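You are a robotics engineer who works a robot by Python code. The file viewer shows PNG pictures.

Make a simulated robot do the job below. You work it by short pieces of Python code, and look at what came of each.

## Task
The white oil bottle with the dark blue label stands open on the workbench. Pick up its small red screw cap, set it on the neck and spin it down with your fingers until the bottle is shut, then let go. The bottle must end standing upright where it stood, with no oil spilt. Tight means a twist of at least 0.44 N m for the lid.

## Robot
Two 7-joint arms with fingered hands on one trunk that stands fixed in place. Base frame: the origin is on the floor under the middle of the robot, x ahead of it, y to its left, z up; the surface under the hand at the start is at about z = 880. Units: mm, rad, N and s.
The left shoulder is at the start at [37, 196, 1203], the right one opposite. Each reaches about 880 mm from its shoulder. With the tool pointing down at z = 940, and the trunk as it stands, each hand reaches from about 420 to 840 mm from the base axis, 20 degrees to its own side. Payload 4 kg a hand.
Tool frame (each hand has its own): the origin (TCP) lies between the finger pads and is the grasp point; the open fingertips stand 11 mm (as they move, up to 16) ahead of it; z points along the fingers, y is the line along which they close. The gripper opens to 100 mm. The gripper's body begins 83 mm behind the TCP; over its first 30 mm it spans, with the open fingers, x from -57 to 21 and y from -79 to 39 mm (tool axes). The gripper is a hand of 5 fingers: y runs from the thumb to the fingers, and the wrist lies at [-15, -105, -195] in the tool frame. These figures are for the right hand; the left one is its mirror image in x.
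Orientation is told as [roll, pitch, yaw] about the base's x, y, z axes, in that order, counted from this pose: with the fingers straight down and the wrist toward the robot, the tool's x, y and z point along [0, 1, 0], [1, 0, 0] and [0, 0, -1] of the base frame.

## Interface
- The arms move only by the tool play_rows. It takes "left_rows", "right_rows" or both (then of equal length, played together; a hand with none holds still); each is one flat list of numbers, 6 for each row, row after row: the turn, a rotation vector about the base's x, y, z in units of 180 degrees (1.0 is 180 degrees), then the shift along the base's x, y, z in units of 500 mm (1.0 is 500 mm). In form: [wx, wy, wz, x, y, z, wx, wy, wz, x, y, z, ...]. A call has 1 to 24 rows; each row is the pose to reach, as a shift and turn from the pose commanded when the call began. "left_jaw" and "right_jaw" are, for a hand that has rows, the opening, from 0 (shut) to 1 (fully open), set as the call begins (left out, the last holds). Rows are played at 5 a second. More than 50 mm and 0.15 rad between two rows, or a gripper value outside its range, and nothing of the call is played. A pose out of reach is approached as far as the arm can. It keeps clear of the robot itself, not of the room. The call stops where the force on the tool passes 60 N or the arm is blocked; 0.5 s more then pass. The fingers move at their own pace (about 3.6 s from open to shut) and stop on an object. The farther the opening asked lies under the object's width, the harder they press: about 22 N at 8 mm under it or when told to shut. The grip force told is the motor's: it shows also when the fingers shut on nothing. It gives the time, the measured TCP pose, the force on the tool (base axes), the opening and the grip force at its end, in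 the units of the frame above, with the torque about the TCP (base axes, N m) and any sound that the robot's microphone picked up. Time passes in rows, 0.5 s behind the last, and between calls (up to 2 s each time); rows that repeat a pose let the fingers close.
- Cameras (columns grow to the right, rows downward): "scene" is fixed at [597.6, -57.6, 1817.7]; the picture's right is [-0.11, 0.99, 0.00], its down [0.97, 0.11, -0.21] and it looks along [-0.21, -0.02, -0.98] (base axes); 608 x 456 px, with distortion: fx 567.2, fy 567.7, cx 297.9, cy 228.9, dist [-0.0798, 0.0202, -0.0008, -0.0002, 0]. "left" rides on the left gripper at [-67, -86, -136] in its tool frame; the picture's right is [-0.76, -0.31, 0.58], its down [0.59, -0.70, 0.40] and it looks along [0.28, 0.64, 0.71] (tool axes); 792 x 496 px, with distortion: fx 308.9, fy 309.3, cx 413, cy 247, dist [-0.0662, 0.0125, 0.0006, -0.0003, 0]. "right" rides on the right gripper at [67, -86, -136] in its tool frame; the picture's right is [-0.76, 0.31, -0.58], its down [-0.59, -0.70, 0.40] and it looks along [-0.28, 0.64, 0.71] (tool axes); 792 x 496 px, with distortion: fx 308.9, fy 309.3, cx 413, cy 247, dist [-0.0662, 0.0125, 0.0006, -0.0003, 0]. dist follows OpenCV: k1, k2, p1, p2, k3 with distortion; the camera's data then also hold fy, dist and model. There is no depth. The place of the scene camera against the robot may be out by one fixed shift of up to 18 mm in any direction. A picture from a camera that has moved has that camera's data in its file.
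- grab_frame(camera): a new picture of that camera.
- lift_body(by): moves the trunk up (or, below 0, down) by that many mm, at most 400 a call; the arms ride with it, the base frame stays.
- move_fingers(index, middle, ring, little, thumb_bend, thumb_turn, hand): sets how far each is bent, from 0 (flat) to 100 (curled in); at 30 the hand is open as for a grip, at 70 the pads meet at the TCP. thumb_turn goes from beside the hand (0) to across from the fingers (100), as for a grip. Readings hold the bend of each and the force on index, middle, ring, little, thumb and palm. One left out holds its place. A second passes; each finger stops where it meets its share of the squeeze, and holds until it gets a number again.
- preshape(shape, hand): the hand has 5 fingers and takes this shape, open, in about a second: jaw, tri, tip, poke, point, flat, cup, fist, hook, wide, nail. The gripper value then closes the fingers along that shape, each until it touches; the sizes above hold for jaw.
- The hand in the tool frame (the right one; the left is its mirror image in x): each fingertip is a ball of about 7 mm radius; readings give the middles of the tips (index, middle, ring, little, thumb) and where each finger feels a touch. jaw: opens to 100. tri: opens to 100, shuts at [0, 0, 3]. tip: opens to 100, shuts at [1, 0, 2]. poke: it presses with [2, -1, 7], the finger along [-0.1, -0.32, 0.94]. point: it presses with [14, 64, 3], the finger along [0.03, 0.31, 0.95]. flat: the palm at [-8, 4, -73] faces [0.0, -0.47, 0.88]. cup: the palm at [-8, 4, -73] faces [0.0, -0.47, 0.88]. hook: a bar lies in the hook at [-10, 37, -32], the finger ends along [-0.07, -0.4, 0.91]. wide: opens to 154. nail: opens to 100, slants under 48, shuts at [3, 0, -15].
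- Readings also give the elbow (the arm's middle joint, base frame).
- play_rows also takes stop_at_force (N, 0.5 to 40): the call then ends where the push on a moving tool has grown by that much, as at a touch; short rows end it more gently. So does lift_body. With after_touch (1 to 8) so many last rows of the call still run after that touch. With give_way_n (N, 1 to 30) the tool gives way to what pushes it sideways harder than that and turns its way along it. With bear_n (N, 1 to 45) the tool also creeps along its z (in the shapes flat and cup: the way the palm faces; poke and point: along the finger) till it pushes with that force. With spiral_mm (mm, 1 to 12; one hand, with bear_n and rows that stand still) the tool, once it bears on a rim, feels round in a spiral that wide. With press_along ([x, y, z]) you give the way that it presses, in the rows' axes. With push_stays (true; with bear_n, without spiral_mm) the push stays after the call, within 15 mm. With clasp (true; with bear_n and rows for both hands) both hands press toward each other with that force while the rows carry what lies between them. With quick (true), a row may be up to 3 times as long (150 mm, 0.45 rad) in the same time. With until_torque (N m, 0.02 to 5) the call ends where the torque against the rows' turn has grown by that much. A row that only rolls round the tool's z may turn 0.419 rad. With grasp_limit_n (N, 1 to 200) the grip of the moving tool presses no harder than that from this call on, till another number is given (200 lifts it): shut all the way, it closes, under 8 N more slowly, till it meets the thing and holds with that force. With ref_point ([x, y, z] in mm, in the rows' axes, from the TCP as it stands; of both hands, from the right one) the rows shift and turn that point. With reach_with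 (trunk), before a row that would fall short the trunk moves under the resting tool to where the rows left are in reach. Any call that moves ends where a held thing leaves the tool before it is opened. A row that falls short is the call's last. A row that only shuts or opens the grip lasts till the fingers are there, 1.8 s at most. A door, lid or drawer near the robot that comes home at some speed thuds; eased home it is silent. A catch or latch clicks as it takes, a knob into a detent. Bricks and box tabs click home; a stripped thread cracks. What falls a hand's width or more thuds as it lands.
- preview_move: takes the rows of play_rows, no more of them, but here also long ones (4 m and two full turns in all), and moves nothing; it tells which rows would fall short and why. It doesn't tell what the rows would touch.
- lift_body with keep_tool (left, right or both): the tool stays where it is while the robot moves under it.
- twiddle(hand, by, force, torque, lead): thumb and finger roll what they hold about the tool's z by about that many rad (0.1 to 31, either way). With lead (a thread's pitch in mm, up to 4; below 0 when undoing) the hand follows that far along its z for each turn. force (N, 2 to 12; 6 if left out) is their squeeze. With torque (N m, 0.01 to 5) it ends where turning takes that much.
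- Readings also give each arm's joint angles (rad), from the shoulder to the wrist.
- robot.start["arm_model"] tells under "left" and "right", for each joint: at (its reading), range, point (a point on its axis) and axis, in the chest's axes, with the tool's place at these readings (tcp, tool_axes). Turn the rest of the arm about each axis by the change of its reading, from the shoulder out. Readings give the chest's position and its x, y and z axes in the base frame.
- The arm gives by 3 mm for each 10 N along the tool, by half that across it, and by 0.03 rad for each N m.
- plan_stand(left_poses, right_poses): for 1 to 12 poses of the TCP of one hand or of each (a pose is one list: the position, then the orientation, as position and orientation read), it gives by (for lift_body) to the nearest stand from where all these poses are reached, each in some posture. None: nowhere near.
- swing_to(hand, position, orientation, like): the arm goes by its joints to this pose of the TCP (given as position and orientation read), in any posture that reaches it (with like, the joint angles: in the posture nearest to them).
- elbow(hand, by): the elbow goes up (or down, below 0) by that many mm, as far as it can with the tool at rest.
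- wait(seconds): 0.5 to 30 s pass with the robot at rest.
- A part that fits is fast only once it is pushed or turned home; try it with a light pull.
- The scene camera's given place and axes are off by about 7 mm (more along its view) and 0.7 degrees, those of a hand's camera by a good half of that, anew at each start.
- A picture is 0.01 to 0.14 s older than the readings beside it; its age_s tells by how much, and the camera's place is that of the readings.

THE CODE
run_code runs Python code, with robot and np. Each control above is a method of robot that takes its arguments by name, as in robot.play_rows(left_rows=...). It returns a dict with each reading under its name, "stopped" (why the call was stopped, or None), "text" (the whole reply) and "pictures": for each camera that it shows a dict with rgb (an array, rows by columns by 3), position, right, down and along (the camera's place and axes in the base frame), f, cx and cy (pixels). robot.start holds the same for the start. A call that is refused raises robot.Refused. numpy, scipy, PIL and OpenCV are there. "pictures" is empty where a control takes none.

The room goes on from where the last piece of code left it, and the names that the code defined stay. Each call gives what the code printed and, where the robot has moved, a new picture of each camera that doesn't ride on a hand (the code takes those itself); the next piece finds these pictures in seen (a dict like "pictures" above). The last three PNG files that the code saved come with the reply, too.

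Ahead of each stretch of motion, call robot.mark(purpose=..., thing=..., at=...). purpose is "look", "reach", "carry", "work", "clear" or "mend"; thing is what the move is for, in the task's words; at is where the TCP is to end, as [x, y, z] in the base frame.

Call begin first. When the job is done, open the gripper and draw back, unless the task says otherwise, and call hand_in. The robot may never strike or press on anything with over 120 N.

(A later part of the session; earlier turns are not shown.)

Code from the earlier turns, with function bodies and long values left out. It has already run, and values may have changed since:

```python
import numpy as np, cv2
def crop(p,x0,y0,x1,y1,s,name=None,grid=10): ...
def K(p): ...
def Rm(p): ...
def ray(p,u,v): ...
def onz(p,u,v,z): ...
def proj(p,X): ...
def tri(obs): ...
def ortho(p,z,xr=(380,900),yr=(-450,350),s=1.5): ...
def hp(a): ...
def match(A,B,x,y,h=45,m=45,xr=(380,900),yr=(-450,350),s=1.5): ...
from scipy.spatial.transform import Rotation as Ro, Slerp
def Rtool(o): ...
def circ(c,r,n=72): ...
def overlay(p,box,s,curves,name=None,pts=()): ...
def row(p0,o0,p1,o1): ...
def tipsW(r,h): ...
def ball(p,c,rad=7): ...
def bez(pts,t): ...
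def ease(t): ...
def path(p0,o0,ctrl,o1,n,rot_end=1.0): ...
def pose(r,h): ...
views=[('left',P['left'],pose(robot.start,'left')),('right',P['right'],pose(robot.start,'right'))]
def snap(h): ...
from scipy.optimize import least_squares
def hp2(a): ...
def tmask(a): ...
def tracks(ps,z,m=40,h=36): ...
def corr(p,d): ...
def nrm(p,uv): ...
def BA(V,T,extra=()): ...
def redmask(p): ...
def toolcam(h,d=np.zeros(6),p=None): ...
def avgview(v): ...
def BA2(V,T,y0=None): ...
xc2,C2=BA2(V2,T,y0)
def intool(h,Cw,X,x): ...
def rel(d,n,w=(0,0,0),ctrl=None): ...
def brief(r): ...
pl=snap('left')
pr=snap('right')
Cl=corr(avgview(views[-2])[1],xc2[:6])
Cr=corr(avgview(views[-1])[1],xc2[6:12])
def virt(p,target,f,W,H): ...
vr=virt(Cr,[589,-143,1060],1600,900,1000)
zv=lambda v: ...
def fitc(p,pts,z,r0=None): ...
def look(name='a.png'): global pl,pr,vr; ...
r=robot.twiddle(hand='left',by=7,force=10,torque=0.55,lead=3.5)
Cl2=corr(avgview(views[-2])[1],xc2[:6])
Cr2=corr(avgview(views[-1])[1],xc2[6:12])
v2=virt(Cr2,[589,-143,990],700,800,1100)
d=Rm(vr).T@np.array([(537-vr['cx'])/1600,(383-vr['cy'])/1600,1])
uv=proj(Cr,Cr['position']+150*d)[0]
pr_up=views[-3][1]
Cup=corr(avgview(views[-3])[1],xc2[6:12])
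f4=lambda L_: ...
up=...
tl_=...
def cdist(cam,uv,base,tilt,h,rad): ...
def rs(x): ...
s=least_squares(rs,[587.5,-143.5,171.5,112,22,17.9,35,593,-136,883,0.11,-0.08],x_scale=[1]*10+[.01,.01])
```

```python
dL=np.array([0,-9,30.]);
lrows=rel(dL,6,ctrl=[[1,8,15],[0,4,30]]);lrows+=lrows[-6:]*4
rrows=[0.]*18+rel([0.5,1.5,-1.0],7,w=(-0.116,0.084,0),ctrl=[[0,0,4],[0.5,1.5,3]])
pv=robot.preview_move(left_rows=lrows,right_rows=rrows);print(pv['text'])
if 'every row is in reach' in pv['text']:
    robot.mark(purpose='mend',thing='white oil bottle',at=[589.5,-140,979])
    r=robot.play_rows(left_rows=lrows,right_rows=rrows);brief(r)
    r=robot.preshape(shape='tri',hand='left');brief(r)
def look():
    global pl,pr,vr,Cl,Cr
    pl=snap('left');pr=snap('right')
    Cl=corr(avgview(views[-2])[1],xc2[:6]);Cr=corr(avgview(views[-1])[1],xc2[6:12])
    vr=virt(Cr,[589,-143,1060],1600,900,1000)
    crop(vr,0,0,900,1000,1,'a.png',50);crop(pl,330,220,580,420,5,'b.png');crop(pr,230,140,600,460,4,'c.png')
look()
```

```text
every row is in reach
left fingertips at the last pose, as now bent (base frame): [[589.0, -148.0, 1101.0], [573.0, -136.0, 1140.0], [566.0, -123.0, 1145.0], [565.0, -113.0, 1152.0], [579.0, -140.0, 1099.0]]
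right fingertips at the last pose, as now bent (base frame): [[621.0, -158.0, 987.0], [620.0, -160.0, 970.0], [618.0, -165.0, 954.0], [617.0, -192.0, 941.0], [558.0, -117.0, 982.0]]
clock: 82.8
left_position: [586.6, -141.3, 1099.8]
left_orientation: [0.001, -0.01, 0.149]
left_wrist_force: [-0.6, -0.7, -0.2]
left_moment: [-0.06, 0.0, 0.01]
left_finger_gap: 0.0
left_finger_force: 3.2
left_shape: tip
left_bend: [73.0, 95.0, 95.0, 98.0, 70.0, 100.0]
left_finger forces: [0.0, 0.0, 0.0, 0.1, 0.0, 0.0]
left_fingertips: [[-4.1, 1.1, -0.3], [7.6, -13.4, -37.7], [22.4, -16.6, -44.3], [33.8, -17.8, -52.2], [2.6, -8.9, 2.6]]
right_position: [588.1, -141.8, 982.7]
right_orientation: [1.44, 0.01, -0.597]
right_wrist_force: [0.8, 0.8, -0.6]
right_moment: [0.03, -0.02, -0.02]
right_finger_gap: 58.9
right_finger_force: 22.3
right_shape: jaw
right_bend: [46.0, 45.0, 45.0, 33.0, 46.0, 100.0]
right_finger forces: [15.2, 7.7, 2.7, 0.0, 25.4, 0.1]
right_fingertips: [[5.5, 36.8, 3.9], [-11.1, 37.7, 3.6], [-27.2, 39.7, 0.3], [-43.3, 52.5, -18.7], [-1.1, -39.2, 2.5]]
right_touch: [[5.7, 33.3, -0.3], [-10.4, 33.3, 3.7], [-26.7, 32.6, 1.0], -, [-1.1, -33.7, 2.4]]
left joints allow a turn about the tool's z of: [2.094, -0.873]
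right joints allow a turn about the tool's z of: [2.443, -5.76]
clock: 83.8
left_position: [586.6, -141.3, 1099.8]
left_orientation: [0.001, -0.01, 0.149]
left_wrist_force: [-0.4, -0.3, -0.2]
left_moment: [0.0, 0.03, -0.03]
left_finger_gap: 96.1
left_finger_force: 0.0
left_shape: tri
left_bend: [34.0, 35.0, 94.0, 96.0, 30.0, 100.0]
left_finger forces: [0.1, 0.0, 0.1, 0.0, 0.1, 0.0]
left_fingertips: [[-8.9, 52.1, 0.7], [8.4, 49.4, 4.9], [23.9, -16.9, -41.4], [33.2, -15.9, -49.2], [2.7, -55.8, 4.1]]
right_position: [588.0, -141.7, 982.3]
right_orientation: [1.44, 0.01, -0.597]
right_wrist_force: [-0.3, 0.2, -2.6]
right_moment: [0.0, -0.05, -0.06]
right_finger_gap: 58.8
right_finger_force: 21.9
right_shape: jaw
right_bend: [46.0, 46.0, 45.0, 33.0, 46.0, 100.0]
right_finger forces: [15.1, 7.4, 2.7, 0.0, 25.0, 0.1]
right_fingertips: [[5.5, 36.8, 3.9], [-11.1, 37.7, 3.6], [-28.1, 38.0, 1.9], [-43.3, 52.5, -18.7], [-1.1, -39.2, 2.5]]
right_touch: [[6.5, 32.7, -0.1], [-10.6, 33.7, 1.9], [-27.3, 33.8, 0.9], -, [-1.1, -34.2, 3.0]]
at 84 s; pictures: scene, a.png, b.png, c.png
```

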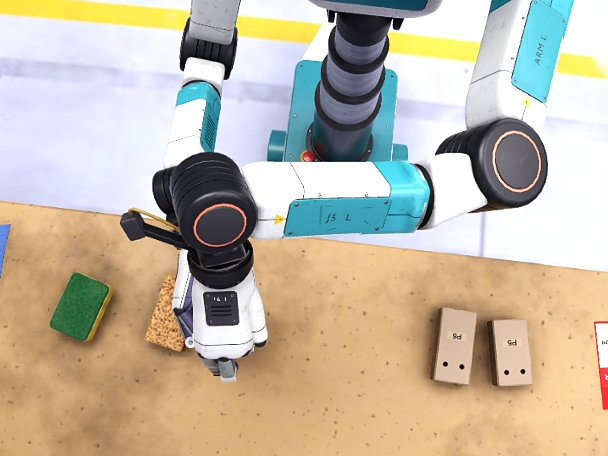

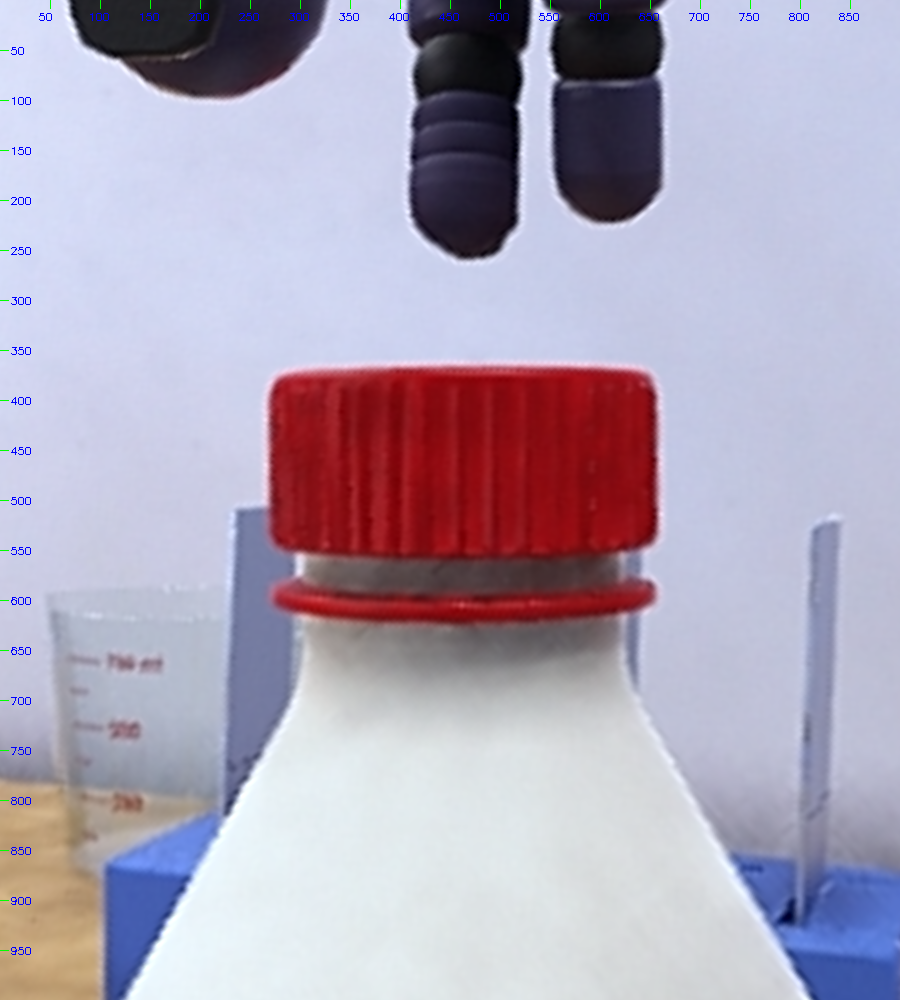

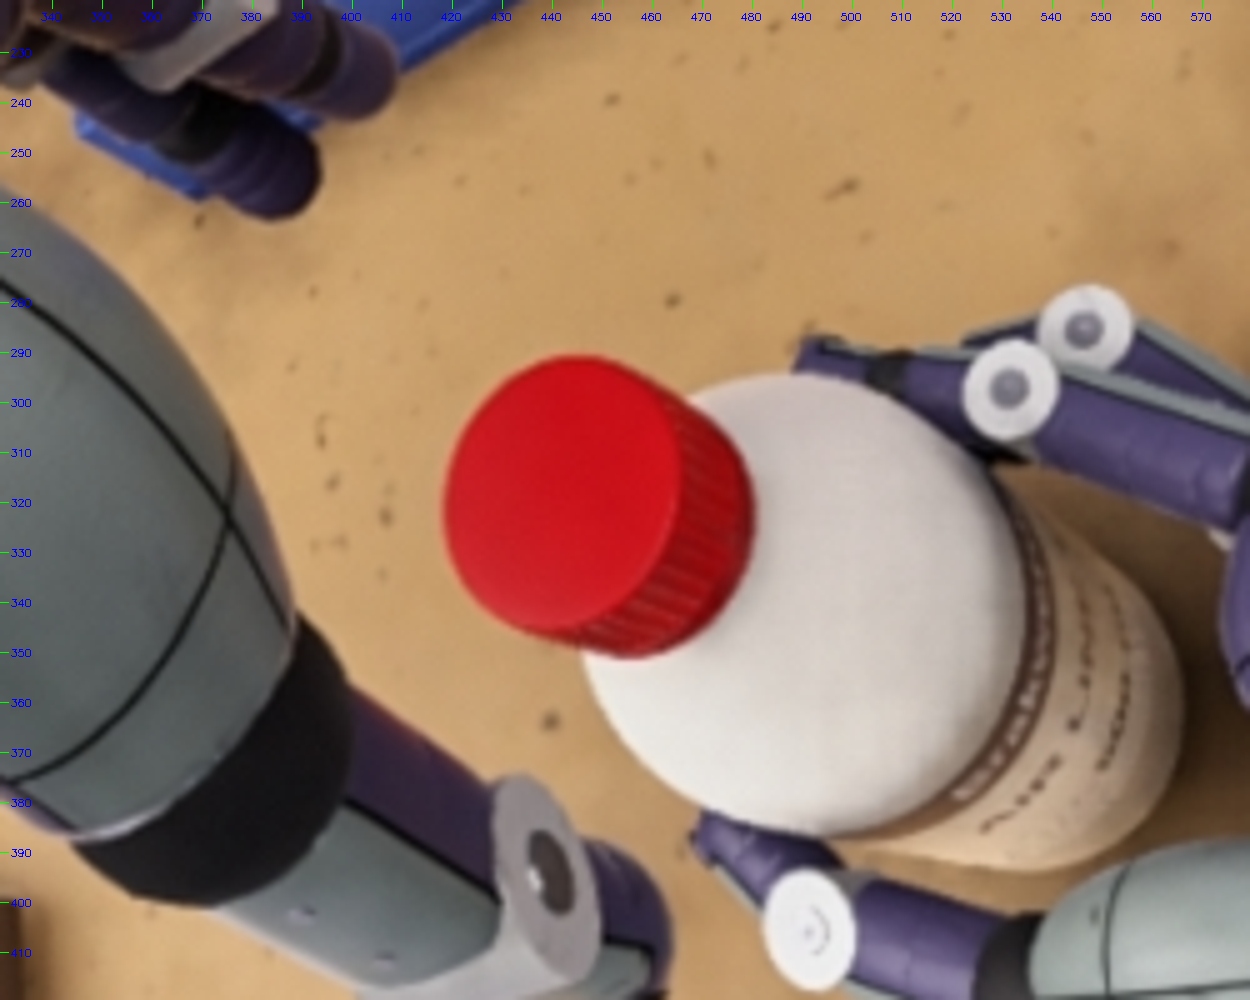

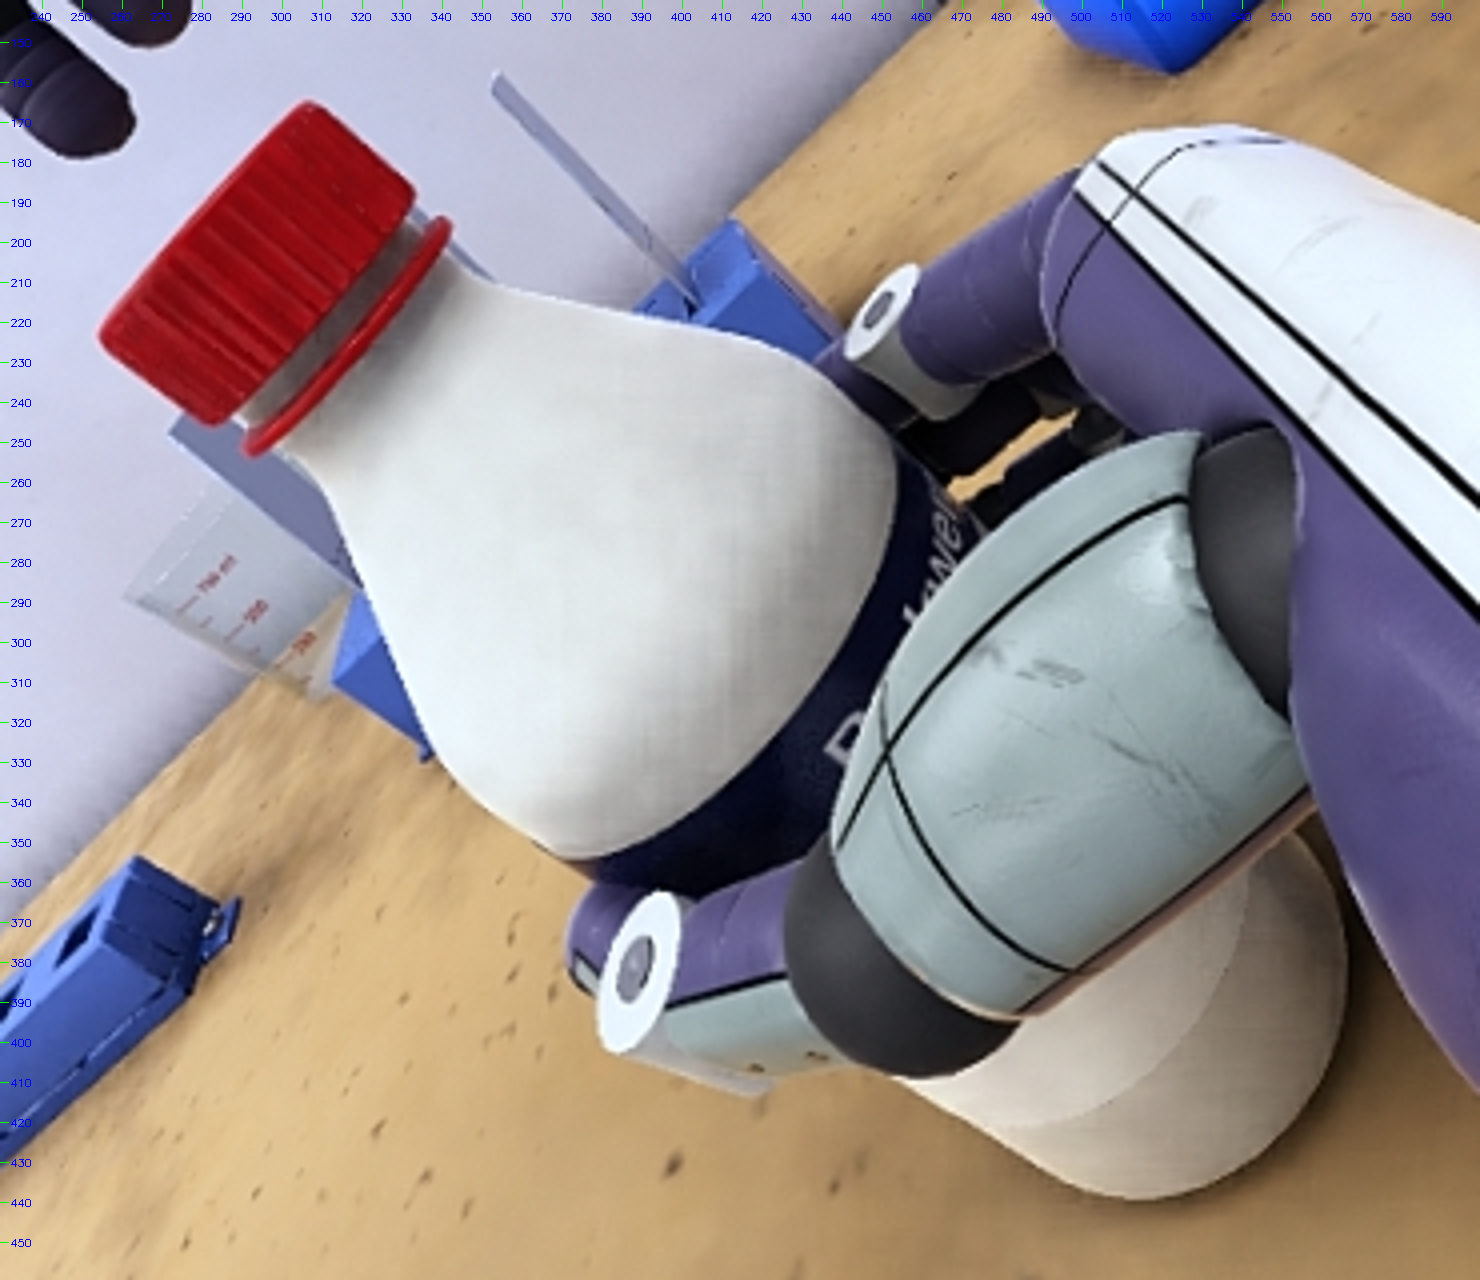

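```python
robot.mark(purpose='work',thing='white oil bottle (hold it down)',at=[588,-141,978])
r=robot.play_rows(right_rows=[0.]*24,bear_n=10,press_along=[0,0,-1],push_stays=True);brief(r)
look();crop(pl,400,275,510,375,10,'b.png');
```

```text
clock: 84.7
left_position: [585.5, -143.8, 1101.3]
left_orientation: [0.001, -0.01, 0.148]
left_wrist_force: [0.3, -0.1, -0.1]
left_mean force: [-0.07, -0.02, 0.17]
left_moment: [0.02, 0.01, 0.0]
left_finger_gap: 98.5
left_finger_force: 0.1
left_shape: tri
left_bend: [30.0, 30.0, 94.0, 96.0, 28.0, 98.0]
left_finger forces: [0.1, 0.0, 0.0, 0.1, 0.0, 0.0]
left_fingertips: [[-9.7, 56.0, 0.0], [9.2, 57.4, 2.9], [23.9, -16.9, -41.4], [33.2, -15.7, -49.3], [-0.6, -57.7, 3.2]]
right_position: [586.7, -143.0, 977.8]
right_orientation: [1.451, -0.004, -0.598]
right_wrist_force: [0.0, -1.6, 9.5]
right_mean force: [-0.08, -0.82, 5.94]
right_still pressing with: 10
right_moment: [-0.09, -0.16, 0.0]
right_finger_gap: 58.6
right_finger_force: 21.7
right_shape: jaw
right_bend: [46.0, 46.0, 46.0, 33.0, 47.0, 99.0]
right_finger forces: [15.1, 7.2, 2.2, 0.0, 24.4, 0.0]
right_fingertips: [[6.8, 37.2, 4.3], [-9.3, 37.0, 3.8], [-28.1, 38.0, 1.9], [-43.3, 52.5, -18.7], [1.7, -38.4, 2.7]]
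right_touch: [[6.5, 33.6, -0.4], [-10.1, 33.0, 2.2], [-28.1, 33.2, 0.6], -, [2.5, -33.5, 2.8]]
right joints allow a turn about the tool's z of: [2.443, -5.76]
at 85 s; pictures: scene, a.png, c.png, b.png
```

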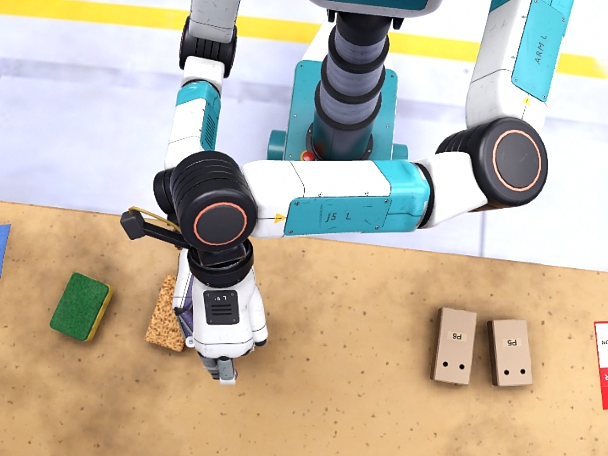

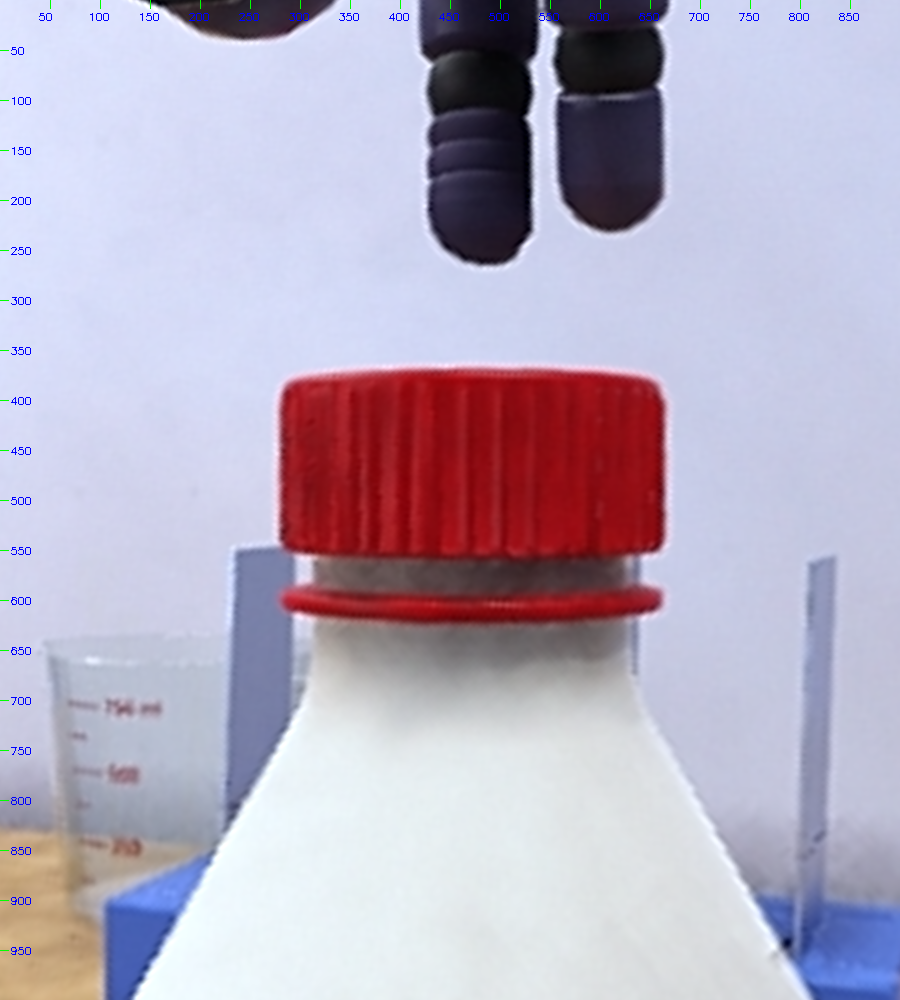

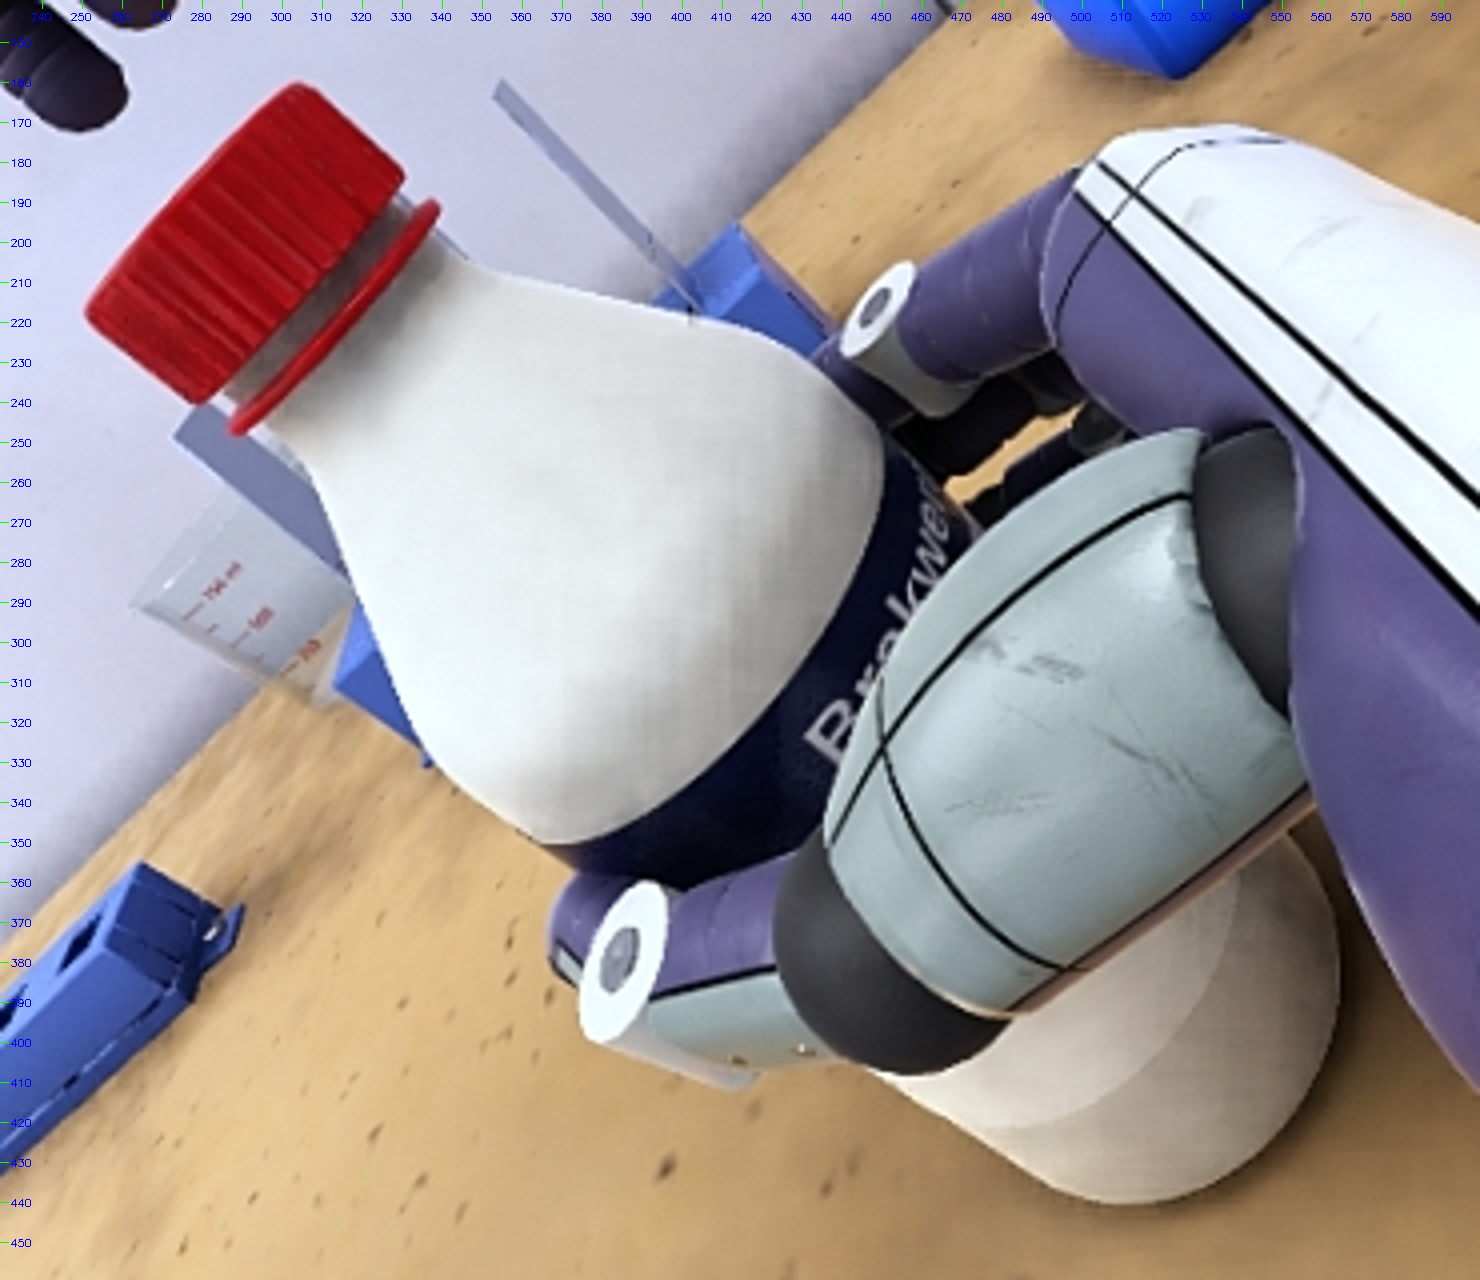

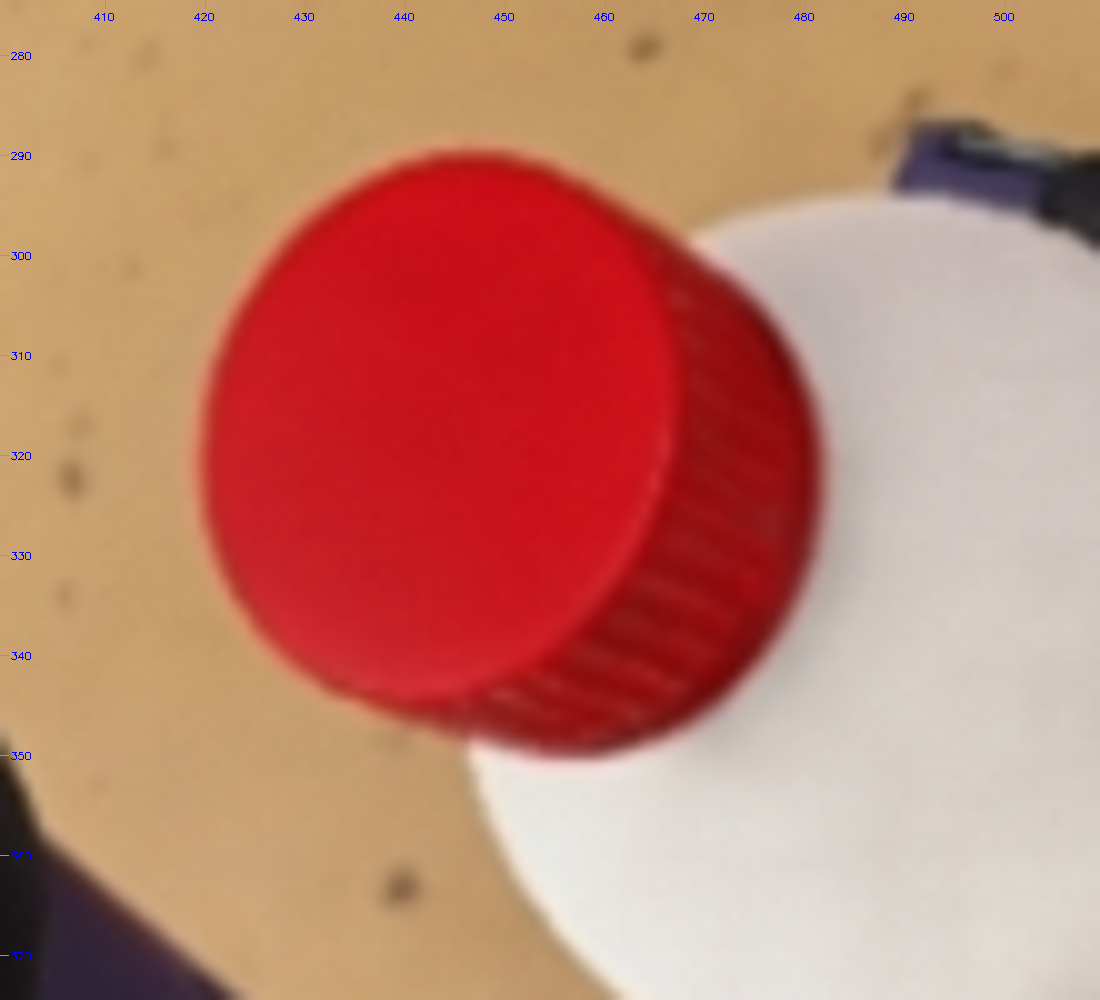

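```python
tl=toolcam('left',xc2[:6],pl)
held=onz(tl,413,308,-4.0);now=onz(tl,443.3,317.3,29.5);print(held,now)
RtL=Rtool(r['left_orientation'])
want=held+np.array([0,2.5,0])
d=RtL@(now-want);print(d)
robot.mark(purpose='reach',thing='small red screw cap',at=[float(v) for v in np.array(r['left_position'])+d])
rows=rel(d,7,w=(0,0.01,0),ctrl=[[d[0],d[1],-10]])
r=robot.play_rows(left_rows=rows,left_jaw=0.52);brief(r)
look()
tl=toolcam('left',xc2[:6],pl)
overlay(tl,(350,230,490,400),6,[circ(want,17.3)]+[ball(tl,np.array(c)) for c in np.array(r['left_fingertips'])[[0,1,4]]],'b.png');
```

```text
[-1.6536 -4.8455 -4.    ] [-2.2421 -1.9786 29.5   ]
[  0.7761  -0.4455 -33.4952]
clock: 87.2
left_position: [588.7, -142.8, 1065.2]
left_orientation: [0.002, -0.003, 0.151]
left_wrist_force: [0.1, -0.1, 0.8]
left_moment: [0.01, 0.03, -0.02]
left_finger_gap: 52.5
left_finger_force: 0.1
left_shape: tri
left_bend: [50.0, 49.0, 94.0, 96.0, 48.0, 100.0]
left_finger forces: [0.0, 0.0, 0.0, 0.0, 0.0, 0.0]
left_fingertips: [[-8.9, 33.3, 4.4], [9.1, 33.2, 3.5], [22.7, -17.4, -41.6], [33.2, -15.7, -49.3], [-0.1, -34.0, 2.6]]
right_position: [586.7, -142.9, 977.4]
right_orientation: [1.451, -0.002, -0.598]
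right_wrist_force: [-0.2, 0.0, 9.6]
right_still pressing with: 10
right_moment: [-0.07, -0.11, -0.03]
right_finger_gap: 58.6
right_finger_force: 21.5
right_shape: jaw
right_bend: [46.0, 46.0, 46.0, 33.0, 47.0, 99.0]
right_finger forces: [14.7, 7.4, 2.8, 0.0, 24.9, 0.0]
right_fingertips: [[6.8, 37.2, 4.3], [-9.3, 37.0, 3.8], [-26.1, 38.3, 1.4], [-43.3, 52.5, -18.7], [1.7, -38.4, 2.7]]
right_touch: [[6.9, 33.1, -0.1], [-9.0, 33.0, 2.0], [-25.7, 33.3, 1.3], -, [1.7, -34.0, 3.3]]
left joints allow a turn about the tool's z of: [2.094, -0.873]
at 87 s; pictures: scene, a.png, c.png, b.png
```

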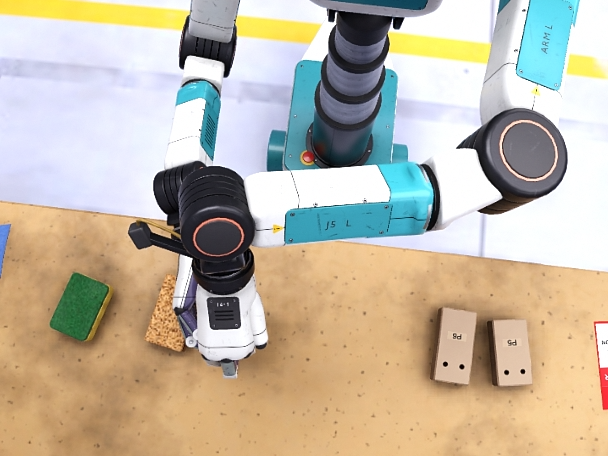

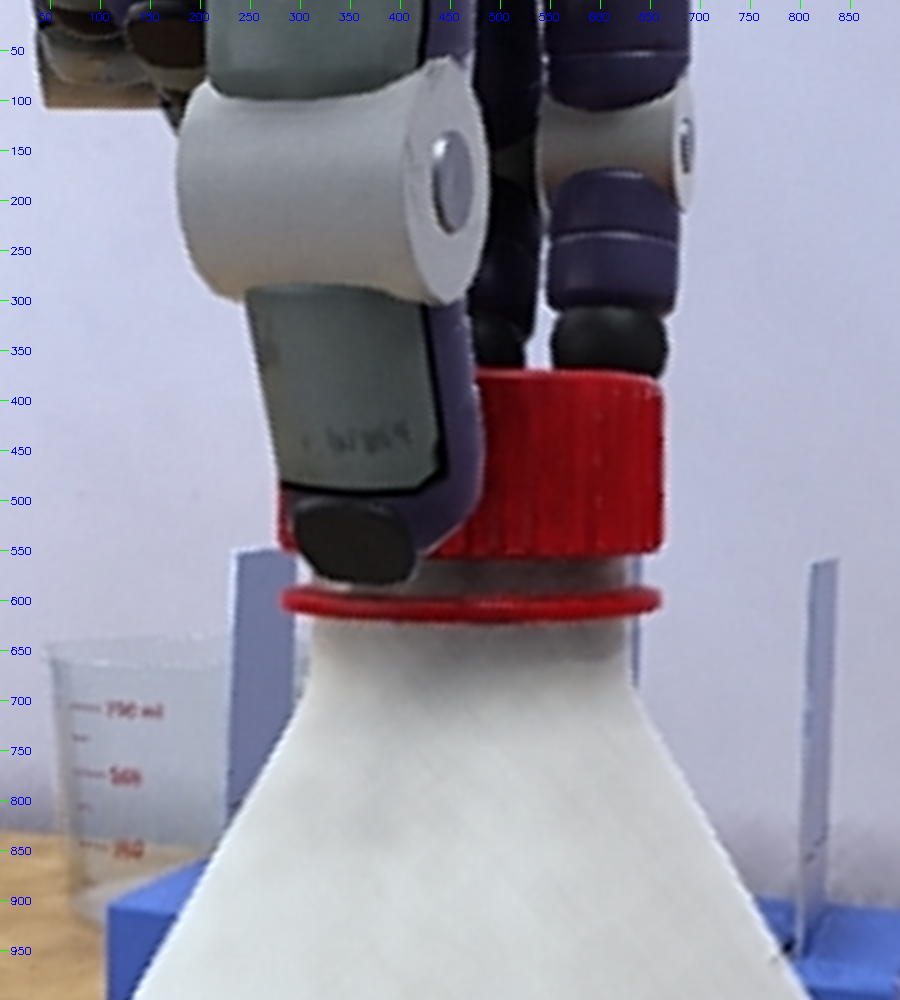

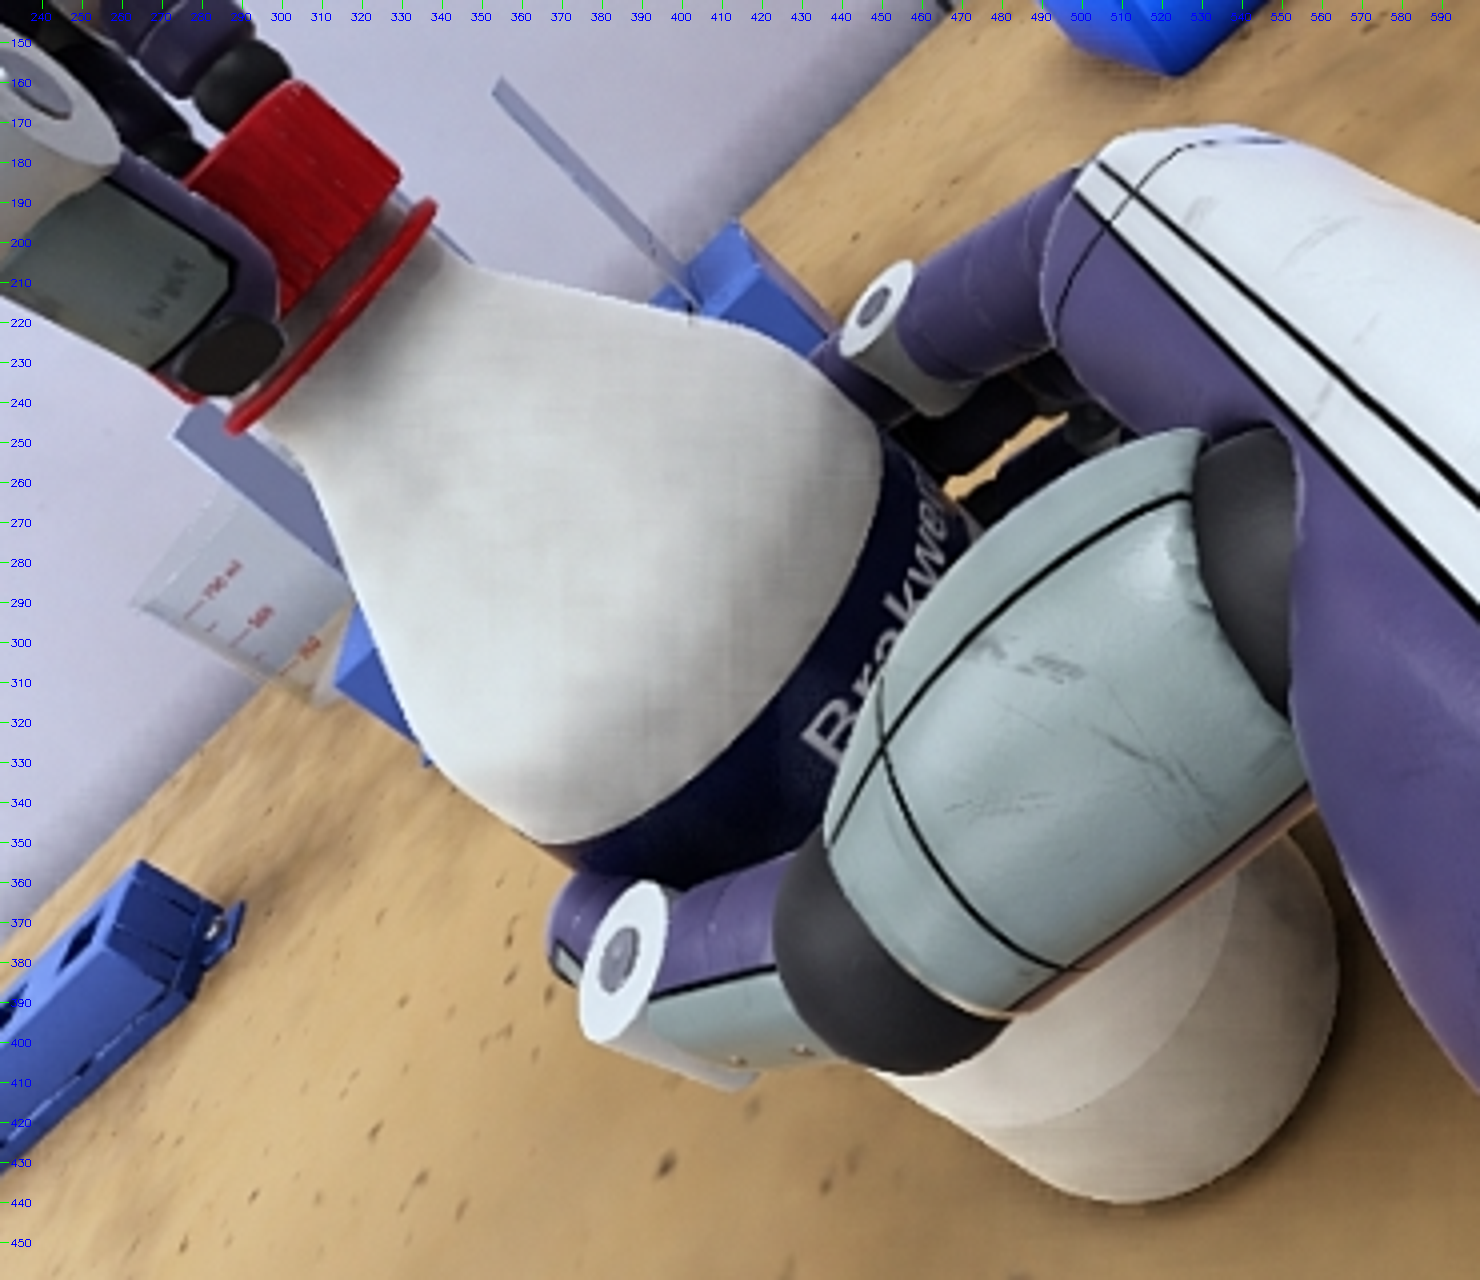

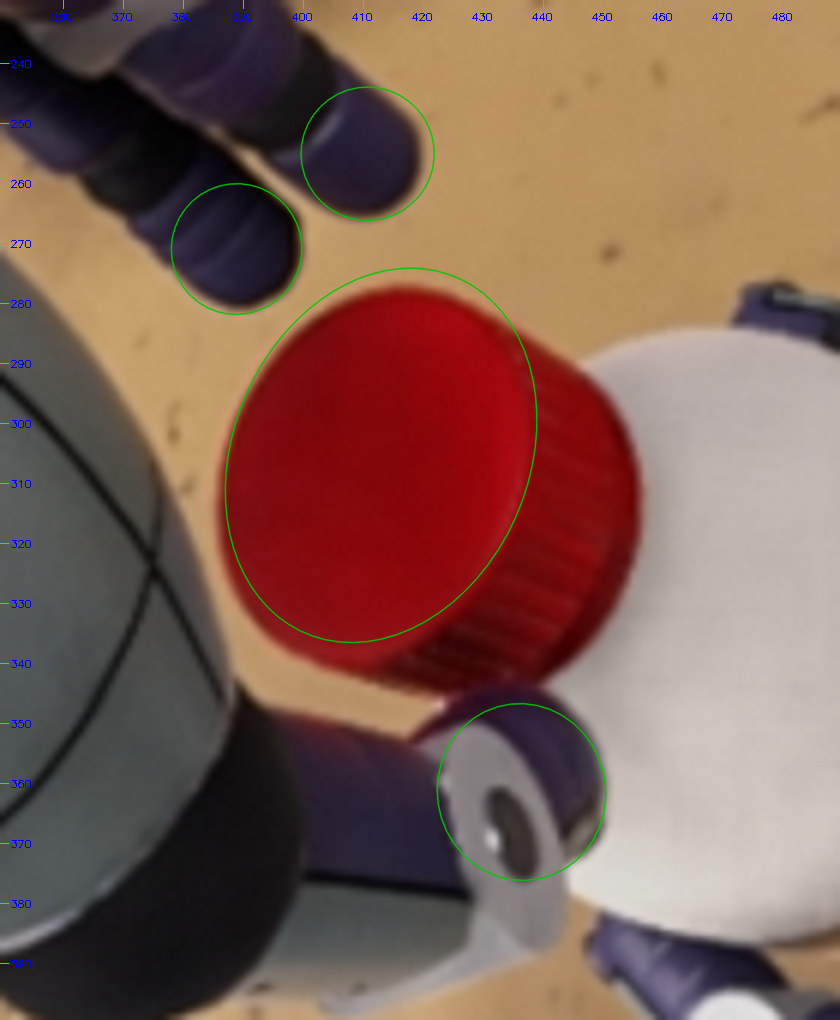

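```python
robot.mark(purpose='work',thing='small red screw cap',at=[588,-143,1066])
r=robot.play_rows(left_rows=[0.]*18,left_jaw=0.0,grasp_limit_n=200);brief(r)
look()
```

```text
clock: 89.7
left_position: [589.1, -142.6, 1065.6]
left_orientation: [0.002, -0.003, 0.151]
left_wrist_force: [1.4, 0.3, 0.3]
left_mean force: [0.56, 0.09, 0.47]
left_moment: [-0.01, 0.01, -0.02]
left_finger_gap: 22.2
left_finger_force: 15.8
left_shape: tri
left_bend: [63.0, 64.0, 99.0, 100.0, 55.0, 100.0]
left_finger forces: [10.5, 10.2, 0.0, 0.1, 16.5, 0.1]
left_fingertips: [[-9.2, 14.9, 3.9], [7.4, 14.4, 4.1], [24.1, -20.1, -50.0], [30.6, -18.2, -60.1], [-0.3, -27.4, 3.2]]
left_touch: [[-6.9, 11.5, 3.5], [5.7, 10.4, 4.1], -, -, [0.2, -23.3, 2.7]]
right_position: [586.5, -142.9, 977.6]
right_orientation: [1.45, -0.001, -0.597]
right_wrist_force: [-0.9, -1.1, 9.8]
right_mean force: [-0.14, 0.06, 9.92]
right_still pressing with: 10
right_moment: [0.01, -0.08, -0.01]
right_finger_gap: 58.6
right_finger_force: 22.2
right_shape: jaw
right_bend: [46.0, 46.0, 46.0, 33.0, 47.0, 99.0]
right_finger forces: [14.7, 7.4, 3.0, 0.1, 25.3, 0.0]
right_fingertips: [[6.8, 37.2, 4.3], [-9.3, 37.0, 3.8], [-26.1, 38.3, 1.4], [-43.3, 52.5, -18.7], [1.7, -38.4, 2.7]]
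right_touch: [[7.1, 33.0, 0.2], [-9.6, 32.8, 1.2], [-25.9, 32.8, 1.1], -, [1.7, -34.5, 2.9]]
left joints allow a turn about the tool's z of: [2.094, -0.873]
at 90 s; pictures: scene, a.png, b.png, c.png
```

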